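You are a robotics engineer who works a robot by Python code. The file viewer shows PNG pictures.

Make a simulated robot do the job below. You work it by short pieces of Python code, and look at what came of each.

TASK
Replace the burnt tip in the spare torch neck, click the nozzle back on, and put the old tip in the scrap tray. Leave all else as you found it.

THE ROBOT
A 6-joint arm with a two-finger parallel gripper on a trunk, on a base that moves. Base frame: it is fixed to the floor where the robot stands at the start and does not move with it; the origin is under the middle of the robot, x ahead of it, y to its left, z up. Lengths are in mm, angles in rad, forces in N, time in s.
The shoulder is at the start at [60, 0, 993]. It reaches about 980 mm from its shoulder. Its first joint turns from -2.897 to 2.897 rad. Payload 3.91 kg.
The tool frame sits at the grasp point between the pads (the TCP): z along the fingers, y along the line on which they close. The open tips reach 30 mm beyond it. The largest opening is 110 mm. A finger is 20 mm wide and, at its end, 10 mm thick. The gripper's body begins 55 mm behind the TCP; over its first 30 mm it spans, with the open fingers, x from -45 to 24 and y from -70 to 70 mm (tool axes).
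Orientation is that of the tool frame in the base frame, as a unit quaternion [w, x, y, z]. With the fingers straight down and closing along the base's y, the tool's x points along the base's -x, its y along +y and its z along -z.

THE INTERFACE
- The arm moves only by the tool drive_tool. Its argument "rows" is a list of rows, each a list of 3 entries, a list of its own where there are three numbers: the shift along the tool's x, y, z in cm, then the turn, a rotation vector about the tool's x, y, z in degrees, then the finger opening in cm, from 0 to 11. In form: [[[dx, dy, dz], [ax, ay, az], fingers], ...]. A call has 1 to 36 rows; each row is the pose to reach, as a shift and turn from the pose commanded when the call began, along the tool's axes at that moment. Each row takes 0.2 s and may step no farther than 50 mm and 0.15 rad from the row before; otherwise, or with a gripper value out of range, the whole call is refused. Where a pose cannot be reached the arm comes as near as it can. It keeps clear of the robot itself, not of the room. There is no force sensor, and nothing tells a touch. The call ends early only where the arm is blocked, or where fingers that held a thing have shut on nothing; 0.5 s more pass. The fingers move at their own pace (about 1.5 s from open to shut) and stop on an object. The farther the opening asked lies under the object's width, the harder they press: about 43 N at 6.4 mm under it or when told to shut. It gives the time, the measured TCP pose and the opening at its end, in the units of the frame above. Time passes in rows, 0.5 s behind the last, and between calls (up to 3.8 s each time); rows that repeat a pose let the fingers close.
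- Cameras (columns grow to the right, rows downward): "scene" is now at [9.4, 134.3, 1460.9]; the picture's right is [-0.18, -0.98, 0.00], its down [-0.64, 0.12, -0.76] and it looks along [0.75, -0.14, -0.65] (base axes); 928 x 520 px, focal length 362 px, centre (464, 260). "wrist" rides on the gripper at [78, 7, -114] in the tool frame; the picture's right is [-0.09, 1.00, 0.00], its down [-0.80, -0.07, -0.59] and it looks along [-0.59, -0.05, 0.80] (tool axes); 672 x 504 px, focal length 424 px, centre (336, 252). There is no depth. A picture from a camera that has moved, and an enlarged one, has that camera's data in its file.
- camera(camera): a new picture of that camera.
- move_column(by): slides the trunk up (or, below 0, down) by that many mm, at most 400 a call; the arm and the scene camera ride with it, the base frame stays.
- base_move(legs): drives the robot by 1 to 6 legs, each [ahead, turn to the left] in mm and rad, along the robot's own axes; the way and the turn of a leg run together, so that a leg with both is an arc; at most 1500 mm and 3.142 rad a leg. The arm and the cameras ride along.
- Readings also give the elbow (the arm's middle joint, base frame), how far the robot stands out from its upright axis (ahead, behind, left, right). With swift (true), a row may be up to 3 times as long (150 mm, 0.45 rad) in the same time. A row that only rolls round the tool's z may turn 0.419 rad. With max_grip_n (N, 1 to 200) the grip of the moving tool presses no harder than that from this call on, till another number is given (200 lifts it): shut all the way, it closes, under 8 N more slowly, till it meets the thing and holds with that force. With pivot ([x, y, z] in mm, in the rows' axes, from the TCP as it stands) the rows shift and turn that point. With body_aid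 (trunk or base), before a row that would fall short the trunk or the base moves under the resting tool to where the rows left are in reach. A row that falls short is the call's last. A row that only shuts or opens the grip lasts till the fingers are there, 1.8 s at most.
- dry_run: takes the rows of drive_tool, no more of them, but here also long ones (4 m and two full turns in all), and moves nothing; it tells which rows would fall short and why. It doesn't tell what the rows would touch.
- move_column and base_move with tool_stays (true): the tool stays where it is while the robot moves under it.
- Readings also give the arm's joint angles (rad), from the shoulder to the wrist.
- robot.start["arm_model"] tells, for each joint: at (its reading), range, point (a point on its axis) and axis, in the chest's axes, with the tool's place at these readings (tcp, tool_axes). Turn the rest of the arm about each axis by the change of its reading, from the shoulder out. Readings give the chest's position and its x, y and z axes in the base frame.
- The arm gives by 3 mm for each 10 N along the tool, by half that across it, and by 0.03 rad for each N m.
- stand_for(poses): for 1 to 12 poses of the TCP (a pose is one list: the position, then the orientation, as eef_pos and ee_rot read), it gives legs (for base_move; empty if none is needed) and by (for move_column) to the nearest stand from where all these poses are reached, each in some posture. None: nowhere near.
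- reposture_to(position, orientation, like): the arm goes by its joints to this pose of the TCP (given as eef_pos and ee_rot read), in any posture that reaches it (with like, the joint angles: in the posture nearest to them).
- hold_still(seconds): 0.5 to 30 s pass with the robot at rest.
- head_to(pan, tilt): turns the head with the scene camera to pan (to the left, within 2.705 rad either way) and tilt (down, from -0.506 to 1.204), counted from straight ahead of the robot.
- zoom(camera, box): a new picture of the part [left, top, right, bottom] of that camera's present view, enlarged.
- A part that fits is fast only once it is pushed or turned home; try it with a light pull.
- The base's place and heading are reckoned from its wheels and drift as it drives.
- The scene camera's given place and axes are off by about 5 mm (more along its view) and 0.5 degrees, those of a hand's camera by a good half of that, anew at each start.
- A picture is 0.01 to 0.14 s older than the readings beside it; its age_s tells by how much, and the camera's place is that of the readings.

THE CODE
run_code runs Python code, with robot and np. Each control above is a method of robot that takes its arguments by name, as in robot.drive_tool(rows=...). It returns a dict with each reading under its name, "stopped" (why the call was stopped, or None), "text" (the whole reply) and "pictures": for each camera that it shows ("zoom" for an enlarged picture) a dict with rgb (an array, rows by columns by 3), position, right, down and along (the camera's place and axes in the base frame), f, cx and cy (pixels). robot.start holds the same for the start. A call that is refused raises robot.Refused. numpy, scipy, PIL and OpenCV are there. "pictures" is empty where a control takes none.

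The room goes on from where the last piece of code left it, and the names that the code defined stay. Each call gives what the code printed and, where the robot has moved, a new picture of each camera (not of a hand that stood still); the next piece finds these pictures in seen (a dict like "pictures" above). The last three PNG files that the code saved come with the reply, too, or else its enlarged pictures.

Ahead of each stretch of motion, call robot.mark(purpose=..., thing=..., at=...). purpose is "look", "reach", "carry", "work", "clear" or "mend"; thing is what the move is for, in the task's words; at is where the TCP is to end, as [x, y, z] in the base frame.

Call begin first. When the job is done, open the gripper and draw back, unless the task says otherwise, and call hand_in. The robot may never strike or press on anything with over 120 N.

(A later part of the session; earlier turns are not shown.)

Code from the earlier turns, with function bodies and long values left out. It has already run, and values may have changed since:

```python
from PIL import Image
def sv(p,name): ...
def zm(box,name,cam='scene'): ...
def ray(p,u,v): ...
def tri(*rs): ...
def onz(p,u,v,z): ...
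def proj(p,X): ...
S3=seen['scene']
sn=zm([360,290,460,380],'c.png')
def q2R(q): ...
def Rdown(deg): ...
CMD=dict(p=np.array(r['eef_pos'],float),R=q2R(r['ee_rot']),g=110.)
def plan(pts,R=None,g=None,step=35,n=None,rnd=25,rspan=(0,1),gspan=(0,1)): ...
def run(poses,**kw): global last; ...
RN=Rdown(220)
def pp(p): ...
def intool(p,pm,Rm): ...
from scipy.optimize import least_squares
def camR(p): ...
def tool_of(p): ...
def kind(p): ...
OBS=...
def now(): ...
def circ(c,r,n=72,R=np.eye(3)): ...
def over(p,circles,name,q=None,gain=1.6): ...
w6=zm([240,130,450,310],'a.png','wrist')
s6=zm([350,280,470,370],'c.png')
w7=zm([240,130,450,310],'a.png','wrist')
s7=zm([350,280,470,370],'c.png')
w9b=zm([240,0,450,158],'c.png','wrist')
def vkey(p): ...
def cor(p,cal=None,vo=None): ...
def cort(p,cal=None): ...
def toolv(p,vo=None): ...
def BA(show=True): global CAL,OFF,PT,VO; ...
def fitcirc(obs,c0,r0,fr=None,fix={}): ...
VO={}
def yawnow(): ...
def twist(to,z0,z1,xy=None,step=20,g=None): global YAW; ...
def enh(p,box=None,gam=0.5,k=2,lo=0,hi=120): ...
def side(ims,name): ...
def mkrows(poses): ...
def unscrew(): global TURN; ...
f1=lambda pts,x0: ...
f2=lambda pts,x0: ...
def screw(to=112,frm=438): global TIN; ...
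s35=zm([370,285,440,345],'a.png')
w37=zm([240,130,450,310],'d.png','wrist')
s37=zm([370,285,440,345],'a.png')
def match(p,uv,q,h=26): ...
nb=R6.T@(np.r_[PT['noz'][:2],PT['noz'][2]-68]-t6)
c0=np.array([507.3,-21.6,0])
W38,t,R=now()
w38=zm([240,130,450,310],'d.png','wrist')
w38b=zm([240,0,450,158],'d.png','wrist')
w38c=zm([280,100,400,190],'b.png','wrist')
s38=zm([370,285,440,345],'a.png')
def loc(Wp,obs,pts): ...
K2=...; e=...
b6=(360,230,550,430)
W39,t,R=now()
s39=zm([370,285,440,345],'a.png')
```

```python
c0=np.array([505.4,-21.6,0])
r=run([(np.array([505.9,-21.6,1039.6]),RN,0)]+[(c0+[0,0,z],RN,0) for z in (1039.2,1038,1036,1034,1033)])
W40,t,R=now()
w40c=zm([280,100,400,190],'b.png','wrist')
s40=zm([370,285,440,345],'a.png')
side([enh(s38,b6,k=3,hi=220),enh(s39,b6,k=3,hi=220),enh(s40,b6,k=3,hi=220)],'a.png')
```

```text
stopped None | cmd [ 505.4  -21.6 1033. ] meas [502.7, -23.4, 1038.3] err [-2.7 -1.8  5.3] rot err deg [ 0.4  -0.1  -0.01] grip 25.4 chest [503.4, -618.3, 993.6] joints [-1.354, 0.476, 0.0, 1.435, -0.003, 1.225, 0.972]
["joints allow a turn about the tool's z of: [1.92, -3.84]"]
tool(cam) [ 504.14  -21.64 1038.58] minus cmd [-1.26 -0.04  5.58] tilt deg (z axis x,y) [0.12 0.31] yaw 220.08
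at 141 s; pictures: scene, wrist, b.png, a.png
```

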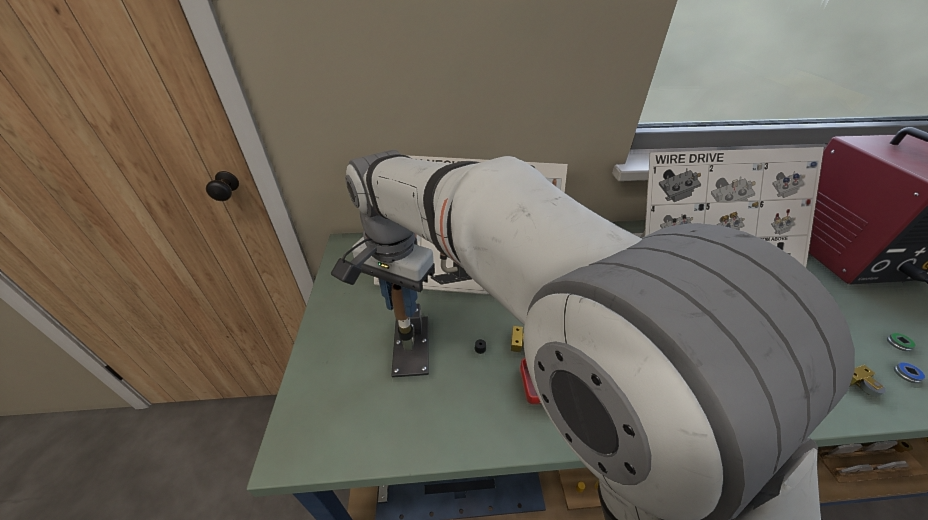

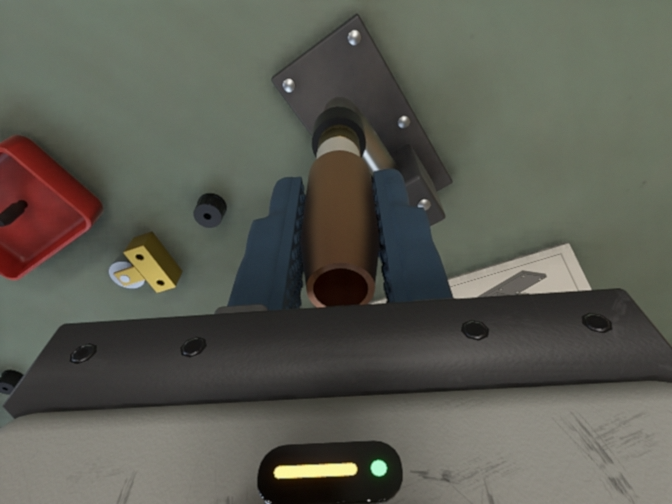

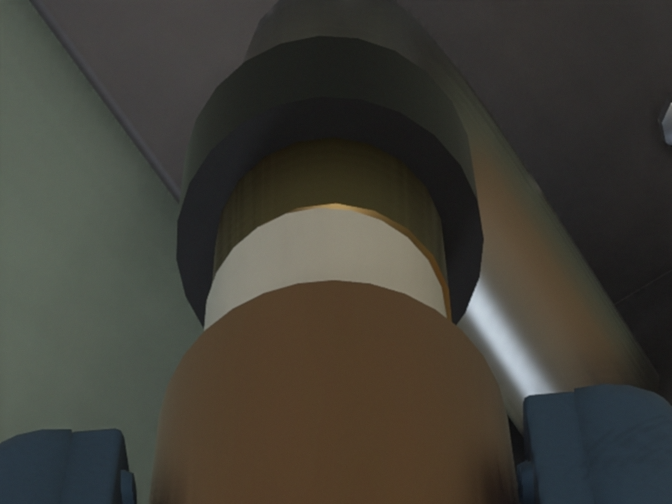

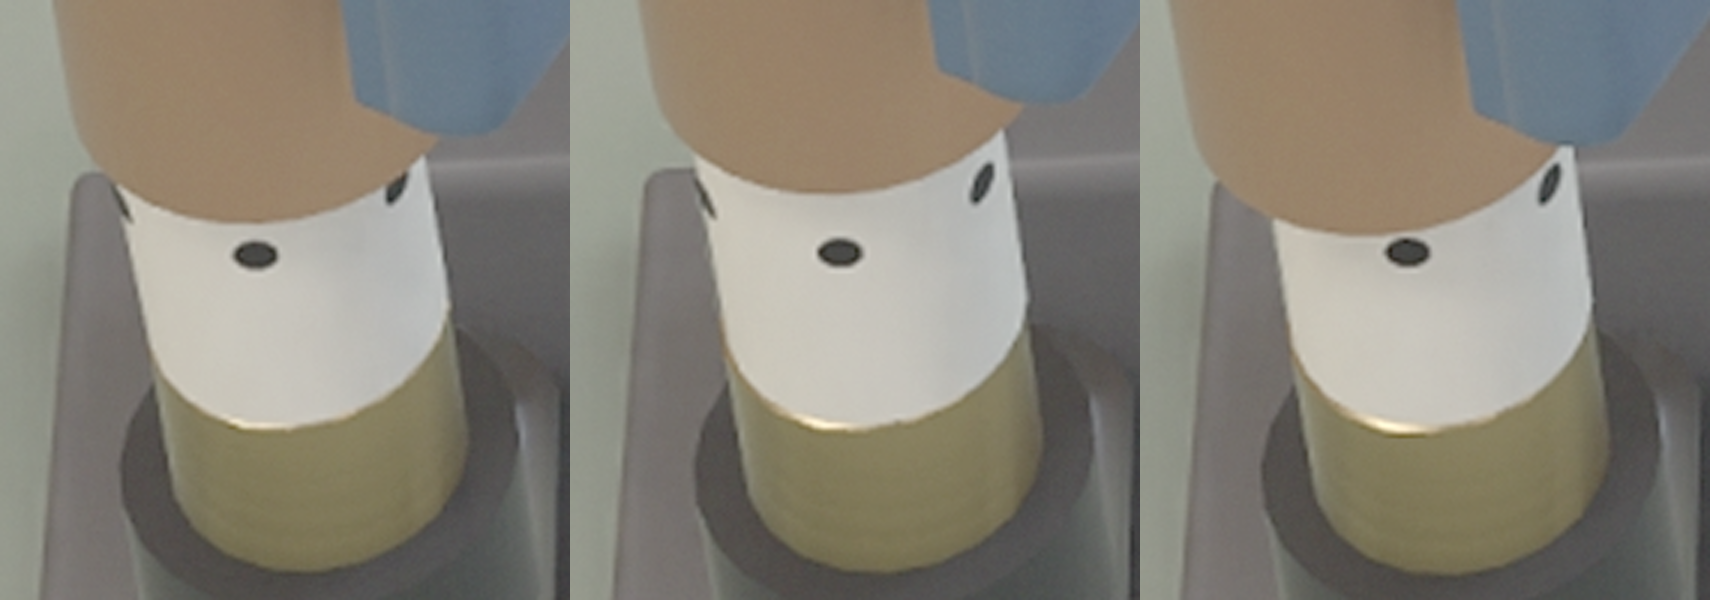

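```python
p0=np.array([505.4,-21.6,1035.3])
r=run([(p0+np.array([1.6,0.95,0])*k,RN,0) for k in np.linspace(0,1,7)])
W41,t,R=now()
w41c=zm([280,100,400,190],'b.png','wrist')
s41=zm([370,285,440,345],'a.png')
side([enh(s38,b6,k=3,hi=220),enh(s40,b6,k=3,hi=220),enh(s41,b6,k=3,hi=220)],'a.png')
```

```text
stopped None | cmd [ 507.    -20.65 1035.3 ] meas [503.9, -22.1, 1037.8] err [-3.1  -1.45  2.5 ] rot err deg [0.11 0.04 0.09] grip 25.4 chest [503.2, -618.1, 993.4] joints [-1.351, 0.478, 0.0, 1.431, 0.002, 1.23, 0.967]
["joints allow a turn about the tool's z of: [1.92, -3.84]"]
tool(cam) [ 506.44  -22.3  1037.78] minus cmd [-0.56 -1.65  2.48] tilt deg (z axis x,y) [-0.02  0.14] yaw 219.98
at 143 s; pictures: scene, wrist, b.png, a.png
```

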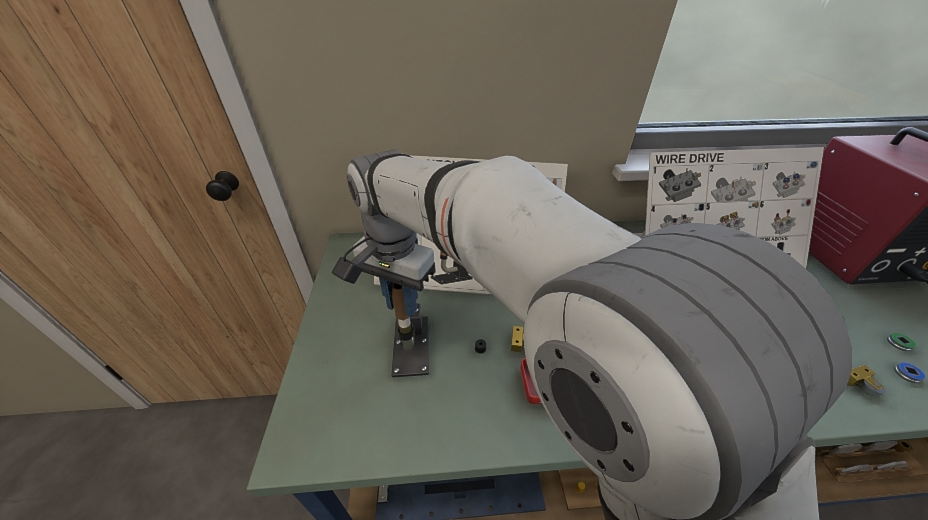

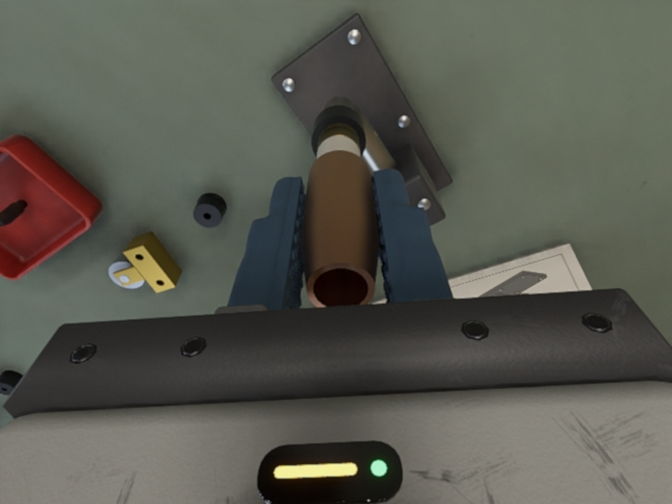

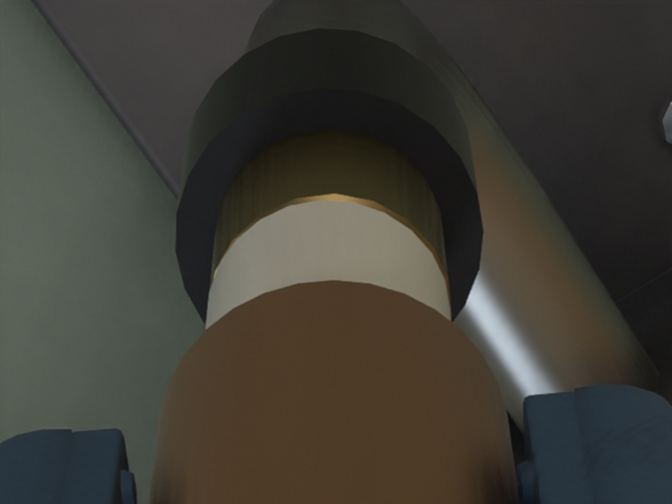

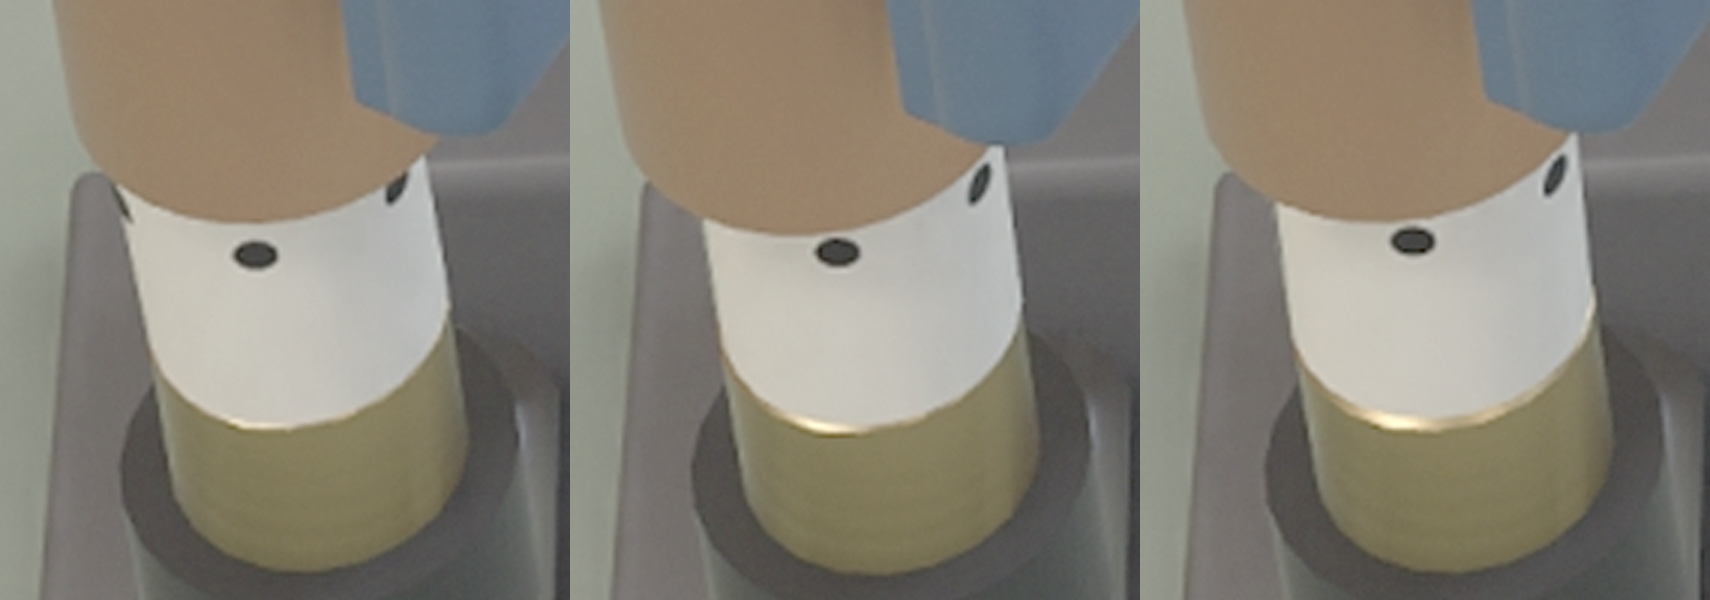

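```python
p0=CMD['p']+[0,0,0.3]
r=run([(p0+np.array([0.9,0.95,0])*k,RN,0) for k in np.linspace(.2,1,5)])
W42,t,R=now()
w42c=zm([280,100,400,190],'b.png','wrist')
s42=zm([370,285,440,345],'a.png')
side([enh(s38,b6,k=3,hi=220),enh(s41,b6,k=3,hi=220),enh(s42,b6,k=3,hi=220)],'a.png')
```

```text
stopped None | cmd [ 507.9  -19.7 1035.6] meas [507.2, -21.3, 1037.3] err [-0.7 -1.6  1.7] rot err deg [ 0.19 -0.18  0.09] grip 25.4 chest [503.4, -617.7, 993.4] joints [-1.349, 0.482, 0.0, 1.431, 0.0, 1.229, 0.967]
["joints allow a turn about the tool's z of: [1.92, -3.84]"]
tool(cam) [ 505.81  -20.95 1036.46] minus cmd [-2.09 -1.25  0.86] tilt deg (z axis x,y) [0.1  0.07] yaw 220.05
at 144 s; pictures: scene, wrist, b.png, a.png
```

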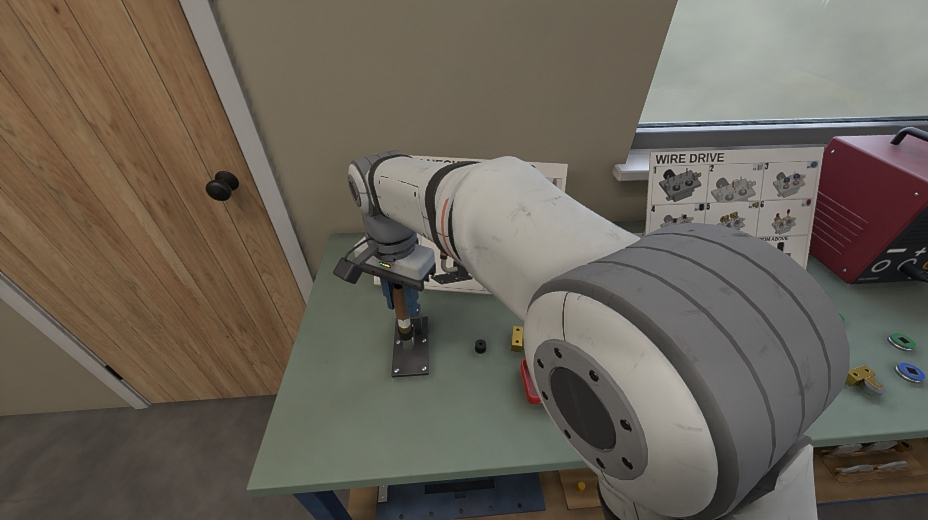

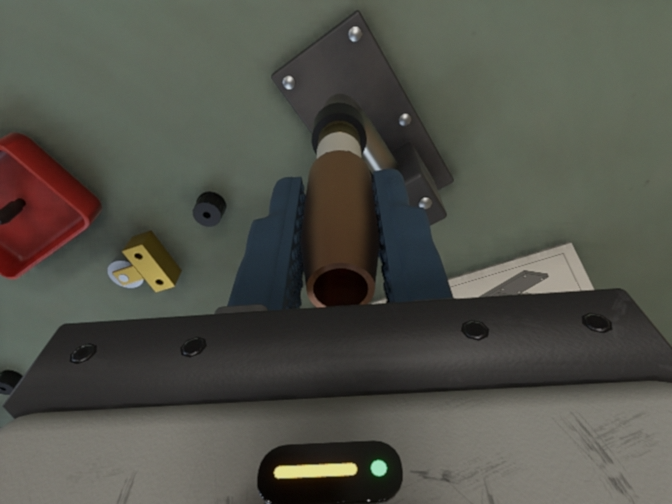

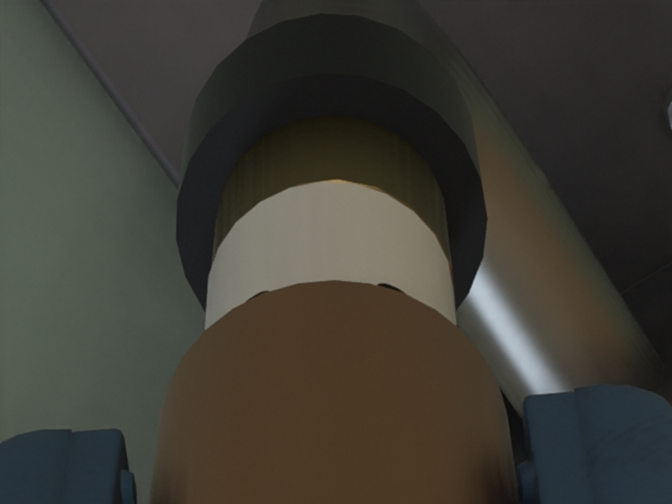

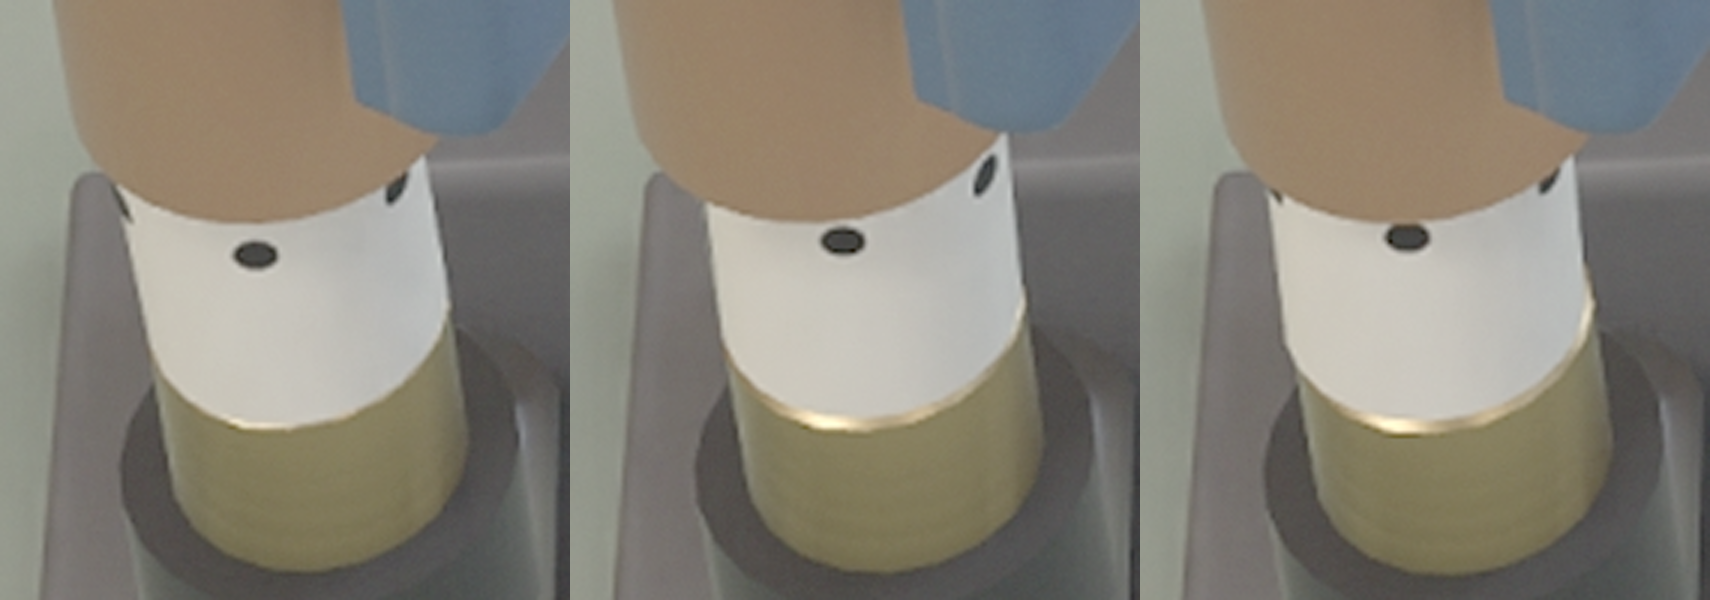

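```python
robot.mark(purpose='work',thing='nozzle (slide it on and click it home)',at=[506.6,-21.1,997])
r=run([(np.array([507.5,-20.2,1034]),RN,0),(np.array([507.0,-20.7,1032]),RN,0),(np.array([506.7,-21.0,1030.5]),RN,0)])
if r['eef_pos'][2]<1033.5:
    r=run(plan([[506.6,-21.1,1015]],n=4))
W43,t,R=now()
w43=zm([240,130,450,310],'d.png','wrist'); w43b=zm([240,10,450,168],'d.png','wrist')
s43o=zm([350,280,470,370],'d.png')
s43=zm([370,285,440,345],'d.png')
w43c=zm([280,100,400,190],'b.png','wrist')
b7=(370,220,510,360)
side([enh(s7,b7,k=4,hi=220),enh(s43o,b7,k=4,hi=220)],'a.png')
b8=(200,0,440,150)
side([enh(w7,b8,k=3,hi=120),enh(w43,b8,k=3,hi=120)],'c.png')
```

```text
stopped None | cmd [ 506.7  -21.  1030.5] meas [505.0, -23.8, 1030.3] err [-1.7 -2.8 -0.2] rot err deg [ 0.19 -0.18  0.09] grip 25.4 chest [503.4, -617.7, 993.4] joints [-1.351, 0.482, 0.0, 1.445, 0.0, 1.213, 0.969]
["joints allow a turn about the tool's z of: [1.92, -3.84]"]
stopped None | cmd [ 506.6  -21.1 1015. ] meas [504.2, -21.8, 1015.6] err [-2.4 -0.7  0.6] rot err deg [ 0.04 -0.11  0.09] grip 25.4 chest [503.4, -617.7, 993.4] joints [-1.351, 0.494, 0.0, 1.47, 0.0, 1.178, 0.969]
["joints allow a turn about the tool's z of: [1.92, -3.84]"]
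tool(cam) [ 505.37  -22.6  1016.48] minus cmd [-1.23 -1.5   1.48] tilt deg (z axis x,y) [0.09 0.1 ] yaw 219.95
at 146 s; pictures: scene, wrist, b.png, a.png, c.png
```

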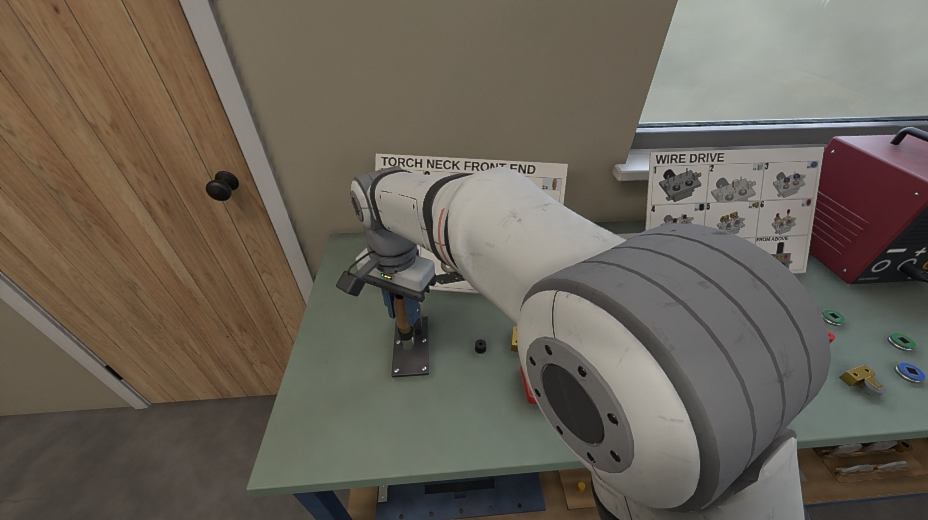

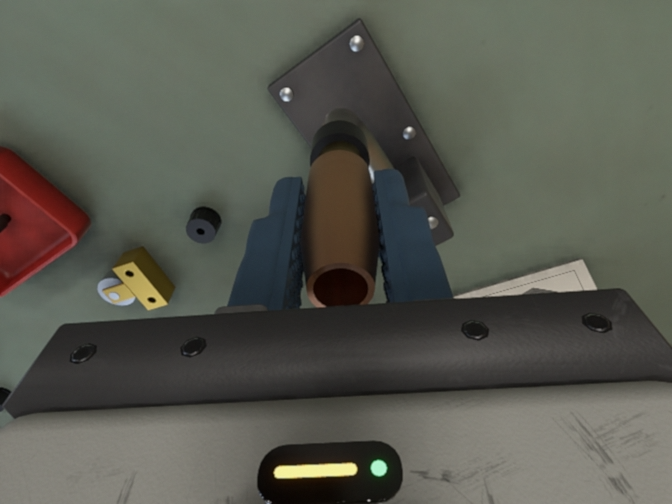

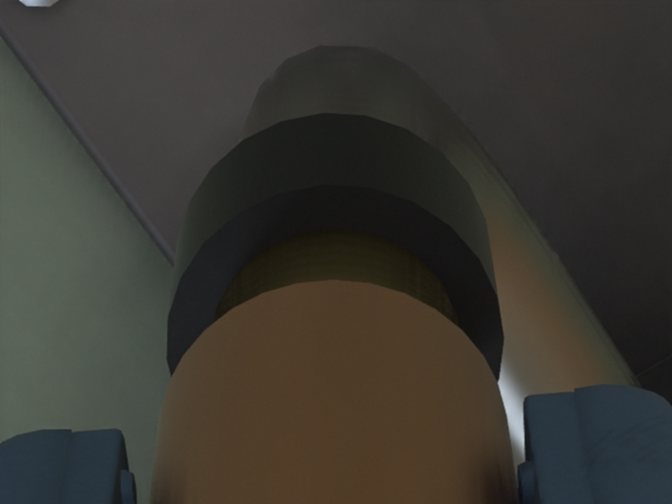

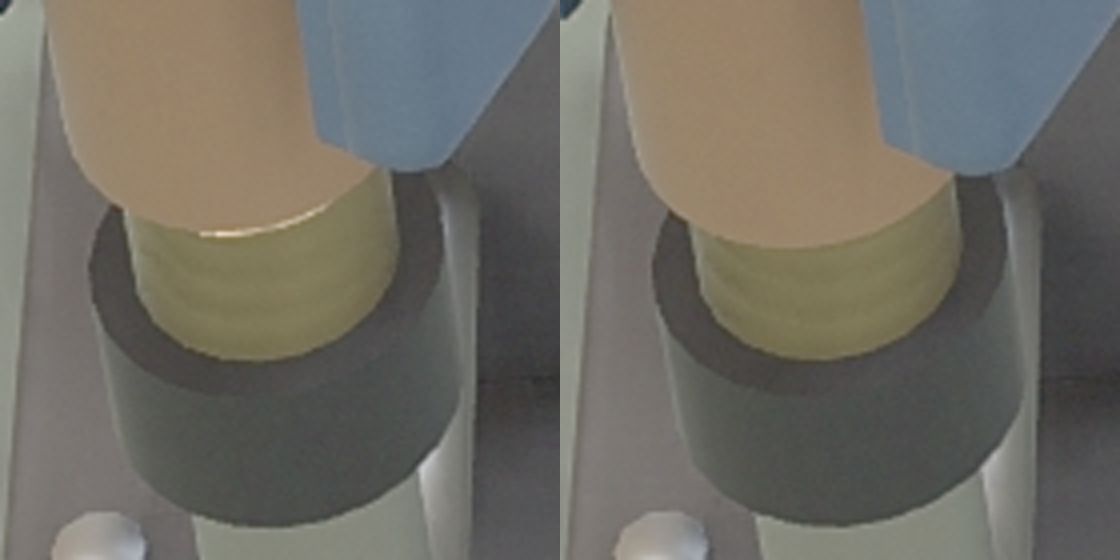

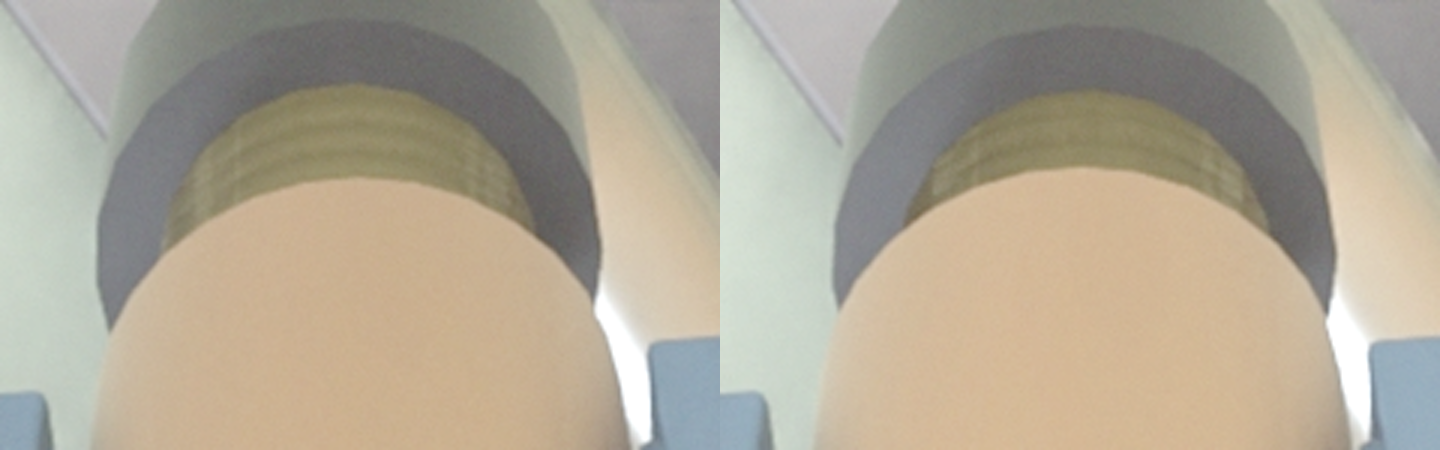

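```python
c0=np.array([506.9,-20.45,0])
r=run([(c0+[0,0,z],RN,0) for z in (1014.5,1013,1011,1009,1007.5)])
if r['eef_pos'][2]<1009.7:
    r=run(plan([c0+[0,0,997]],n=3))
W44,t,R=now()
w44=zm([240,130,450,310],'d.png','wrist')
s44o=zm([350,280,470,370],'d.png')
side([enh(s6,b7,k=4,hi=220),enh(s44o,b7,k=4,hi=220)],'a.png')
side([enh(w6,k=1,hi=150),enh(w44,k=1,hi=150)],'c.png')
```

```text
stopped None | cmd [ 506.9   -20.45 1007.5 ] meas [505.6, -22.2, 1008.7] err [-1.3  -1.75  1.2 ] rot err deg [-0.22 -0.08 -0.01] grip 25.4 chest [503.5, -618.2, 993.5] joints [-1.351, 0.504, 0.0, 1.471, 0.0, 1.171, 0.969]
["joints allow a turn about the tool's z of: [1.92, -3.84]"]
stopped None | cmd [506.9  -20.45 997.  ] meas [505.0, -22.4, 1003.3] err [-1.9  -1.95  6.3 ] rot err deg [ 0.15 -0.07 -0.01] grip 25.4 chest [502.9, -618.6, 993.5] joints [-1.351, 0.504, 0.0, 1.489, -0.002, 1.145, 0.969]
["joints allow a turn about the tool's z of: [1.92, -3.84]"]
tool(cam) [ 506.34  -22.54 1004.2 ] minus cmd [-0.56 -2.09  7.2 ] tilt deg (z axis x,y) [0.14 0.31] yaw 219.99
at 148 s; pictures: scene, wrist, d.png, a.png, c.png
```

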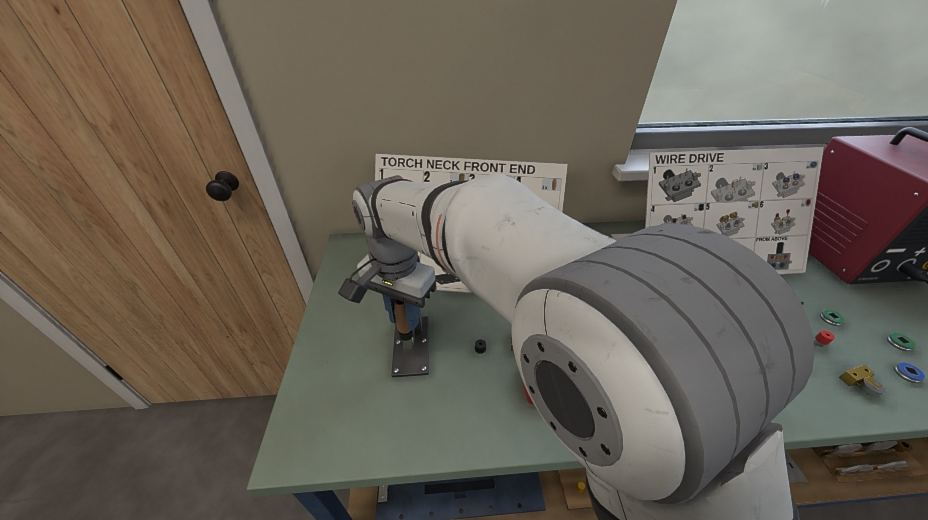

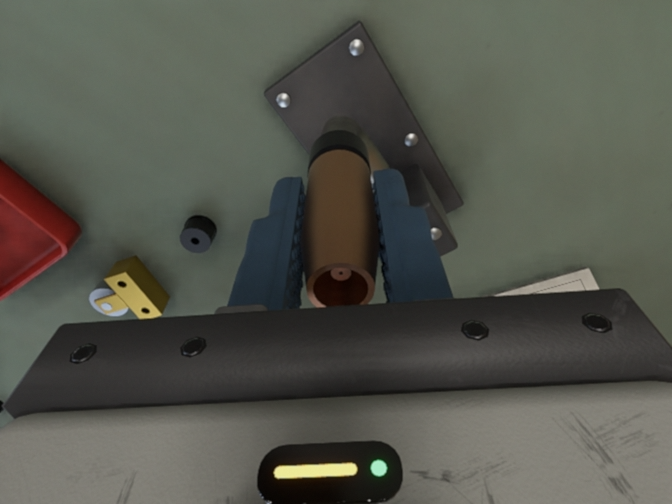

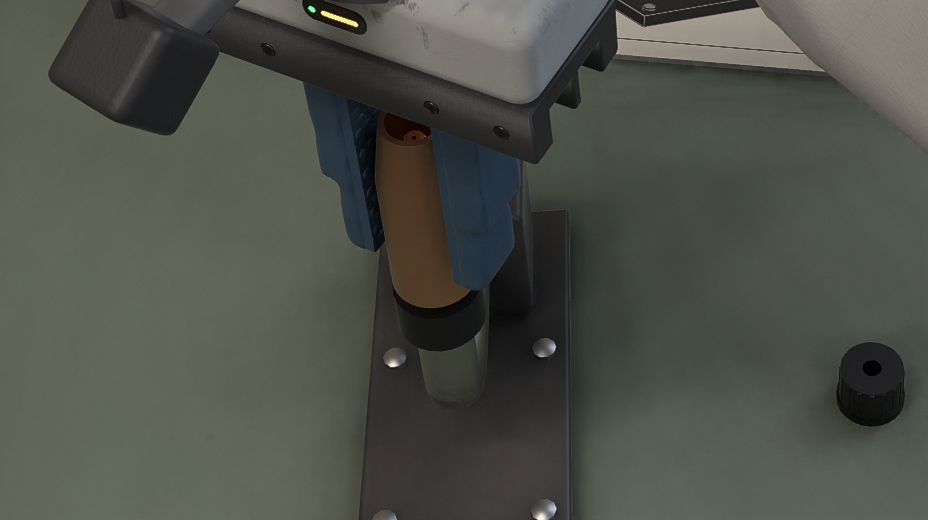

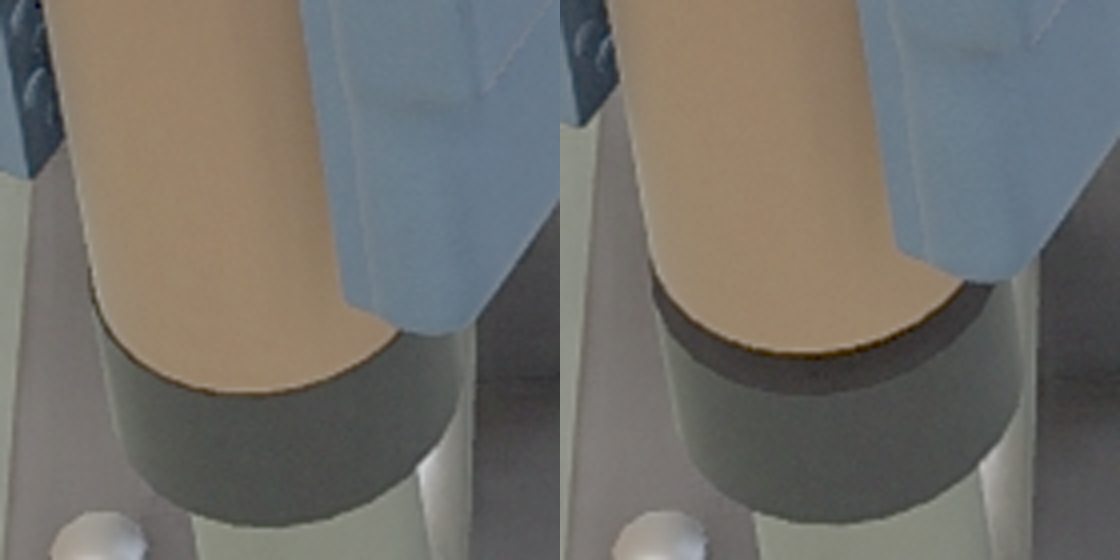

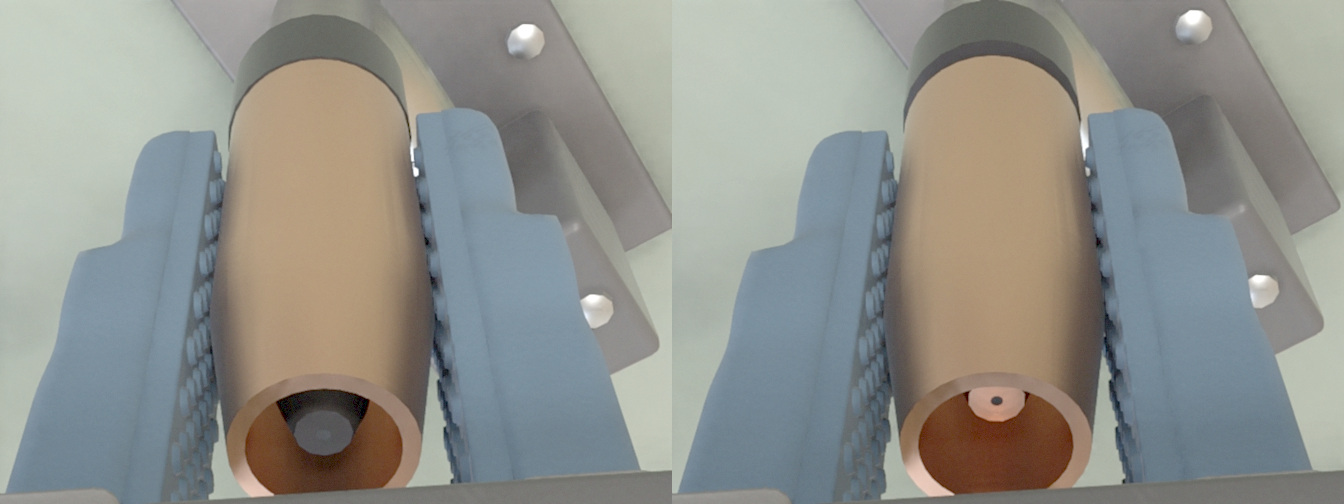

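```python
r=run(plan([c0+[0,0,991]],n=3))
W45,t,R=now()
w45=zm([240,130,450,310],'d.png','wrist')
s45o=zm([350,280,470,370],'d.png')
side([enh(s6,b7,k=4,hi=220),enh(s45o,b7,k=4,hi=220)],'a.png')
side([enh(w6,k=1,hi=150),enh(w45,k=1,hi=150)],'c.png')
```

```text
stopped None | cmd [506.9  -20.45 991.  ] meas [505.1, -20.6, 998.5] err [-1.8  -0.15  7.5 ] rot err deg [ 0.19 -0.18 -0.01] grip 25.4 chest [502.9, -619.1, 993.4] joints [-1.353, 0.511, 0.0, 1.491, -0.003, 1.138, 0.97]
["joints allow a turn about the tool's z of: [1.92, -3.84]"]
tool(cam) [505.96 -21.97 998.65] minus cmd [-0.94 -1.52  7.65] tilt deg (z axis x,y) [0.24 0.24] yaw 220.08
at 149 s; pictures: scene, wrist, d.png, a.png, c.png
```

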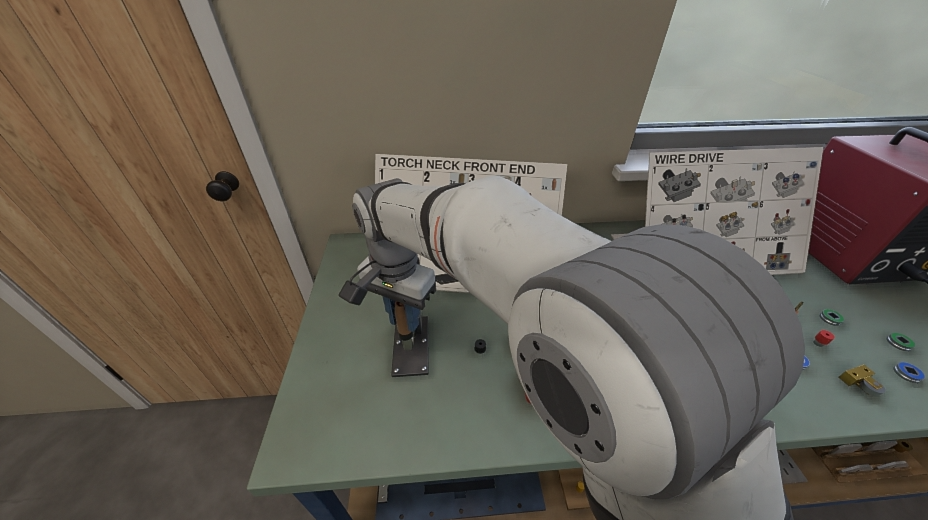

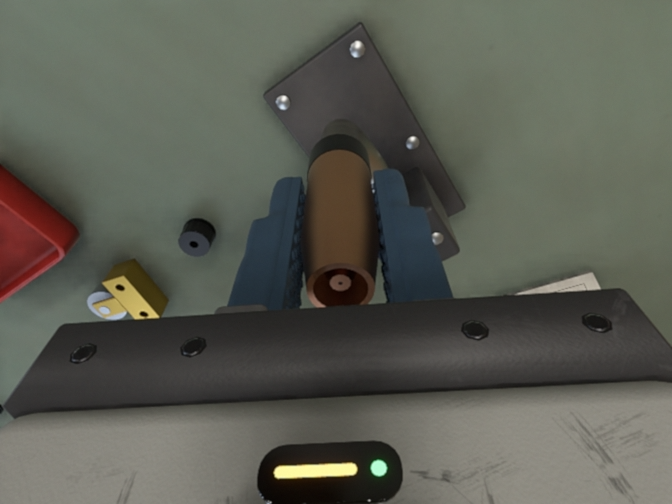

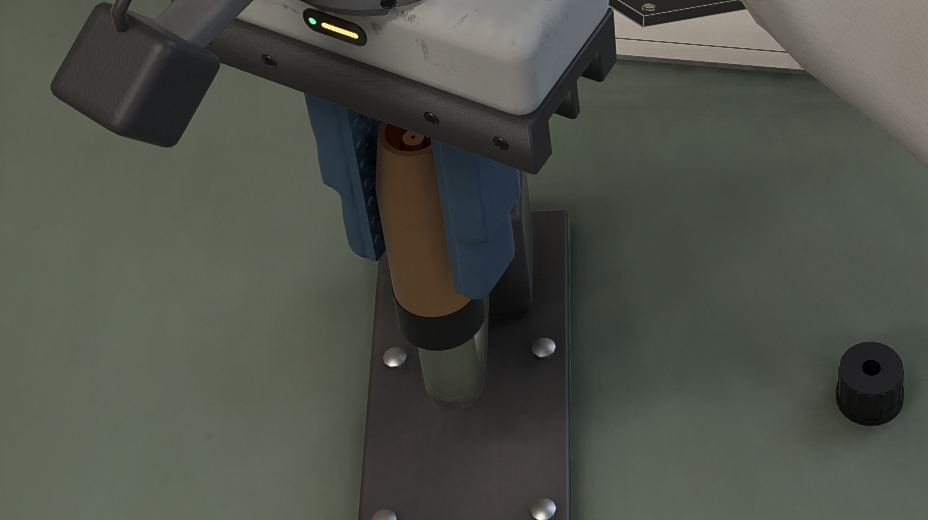

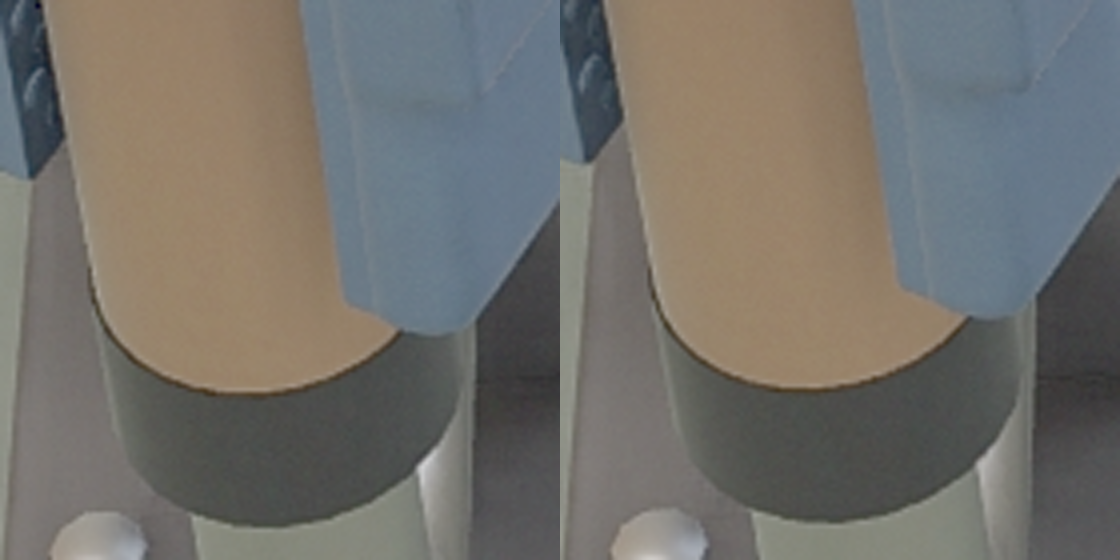

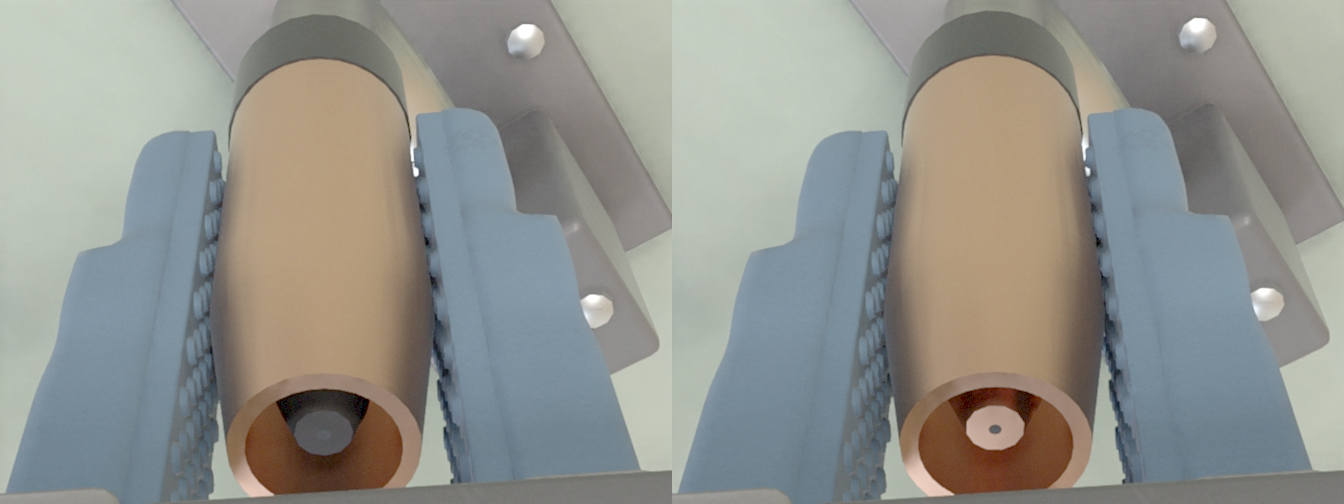

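```python
robot.mark(purpose='work',thing='nozzle (light pull to check the catch)',at=[506.9,-20.6,1000.5])
r=run(plan([np.array([506.9,-20.6,1000.6])],n=4))
W46,t,R=now()
w46=zm([240,130,450,310],'d.png','wrist')
s46o=zm([350,280,470,370],'d.png')
b9=(360,100,500,360)
side([enh(s6,b9,k=4,hi=220),enh(s45o,b9,k=4,hi=220),enh(s46o,b9,k=4,hi=220)],'a.png')
side([enh(w6,k=1,hi=150),enh(w46,k=1,hi=150)],'c.png')
```

```text
stopped None | cmd [ 506.9  -20.6 1000.6] meas [505.1, -20.6, 998.5] err [-1.8  0.  -2.1] rot err deg [ 0.04 -0.11  0.13] grip 25.4 chest [503.8, -617.0, 993.4] joints [-1.353, 0.506, 0.0, 1.496, -0.002, 1.138, 0.97]
["joints allow a turn about the tool's z of: [1.92, -3.84]"]
tool(cam) [505.98 -21.86 998.68] minus cmd [-0.92 -1.26 -1.92] tilt deg (z axis x,y) [0.21 0.18] yaw 220.11
at 150 s; pictures: scene, wrist, d.png, a.png, c.png
```

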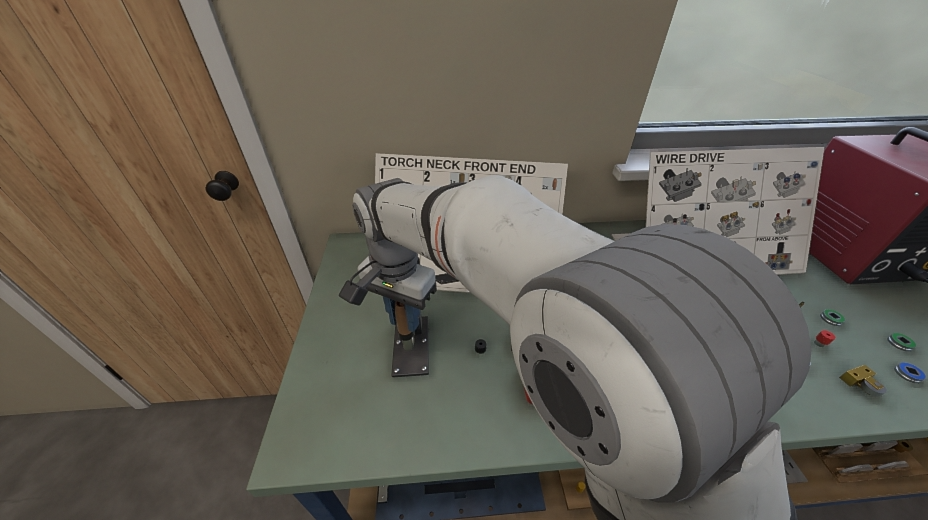

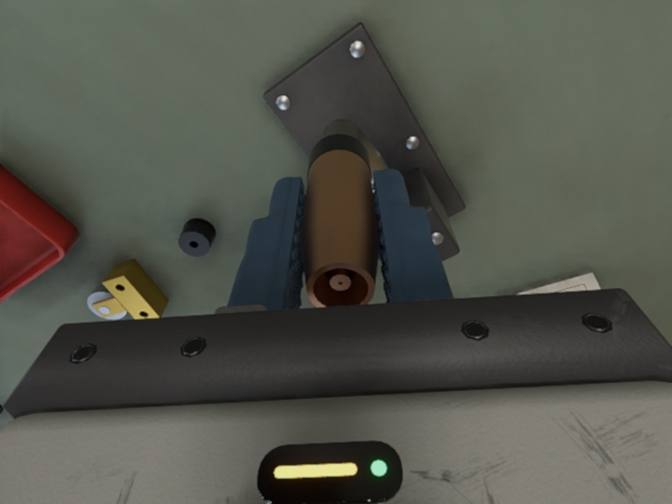

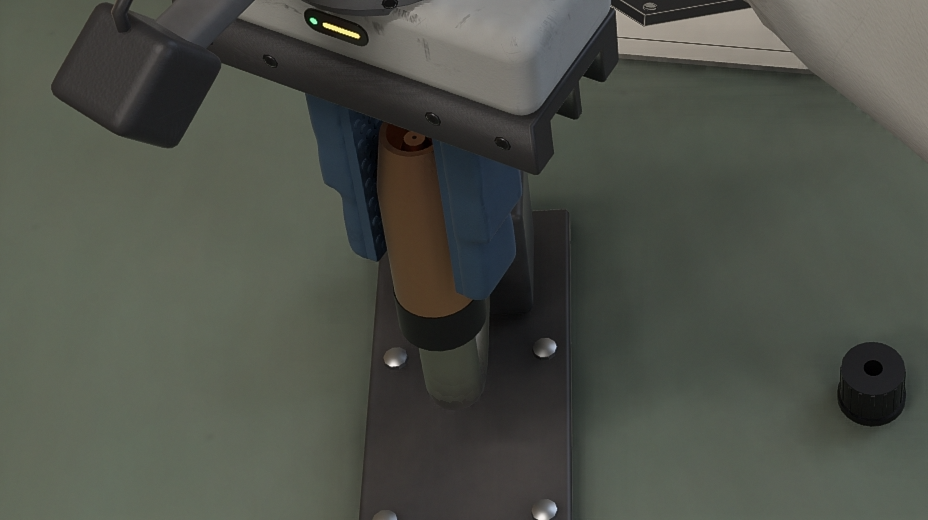

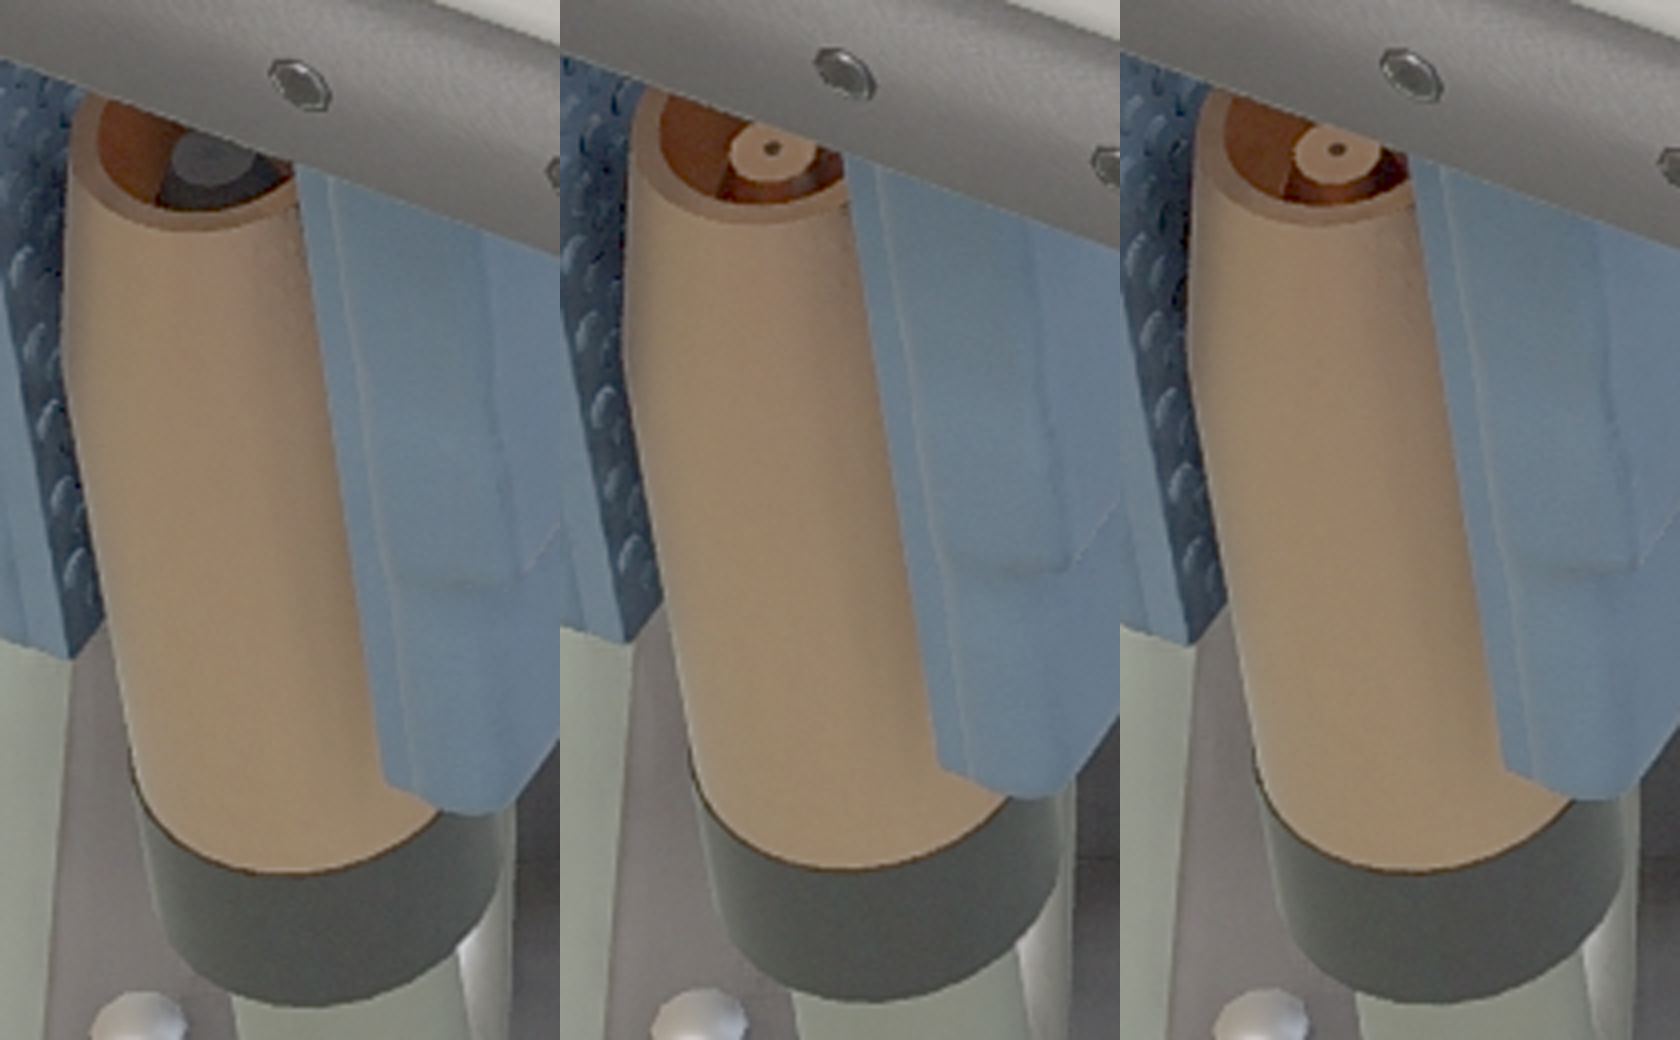

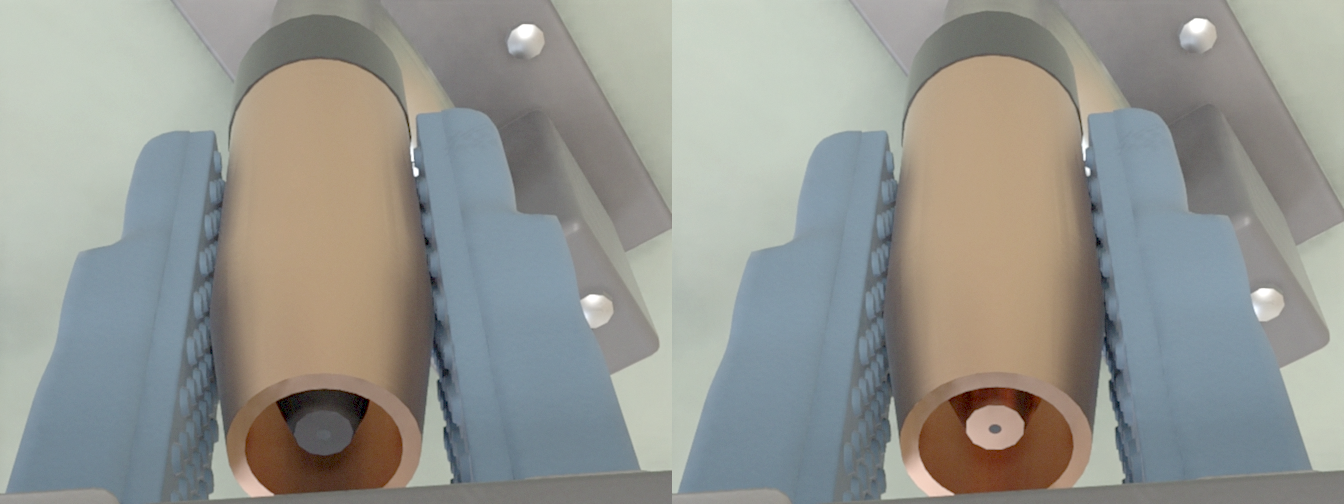

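```python
robot.mark(purpose='clear',thing='nozzle',at=[690,-225,1210])
ps=[(CMD['p'].copy(),RN,50)]
CMDg=CMD['g']; CMD['g']=50.
ps+=plan([[506.9,-20.6,1130],[690,-225,1210]],g=110,R=Rdown(200),rspan=(.3,1),step=45,rnd=50)
r=run(ps)
sf=zm([360,290,460,380],'d.png')
side([sn['rgb'][:,300:640],sf['rgb'][:,300:640]],'a.png')
stf=zm([460,315,620,410],'b.png')
SF=robot.camera(camera='scene')['pictures']['scene']
Image.fromarray(np.vstack([S3['rgb'][130:440,330:],SF['rgb'][130:440,330:]])).resize((1196,1240)).save('c.png')
```

```text
stopped None | cmd [ 690. -225. 1210.] meas [688.7, -226.0, 1210.7] err [-1.3 -1.   0.7] rot err deg [ 0.13 -0.09 -0.19] grip 107.6 chest [503.9, -617.4, 993.6] joints [-0.925, -0.038, 0.0, 1.653, -0.002, 1.525, 0.894]
["joints allow a turn about the tool's z of: [2.094, -3.84]"]
at 154 s; pictures: scene, wrist, a.png, b.png, c.png
```

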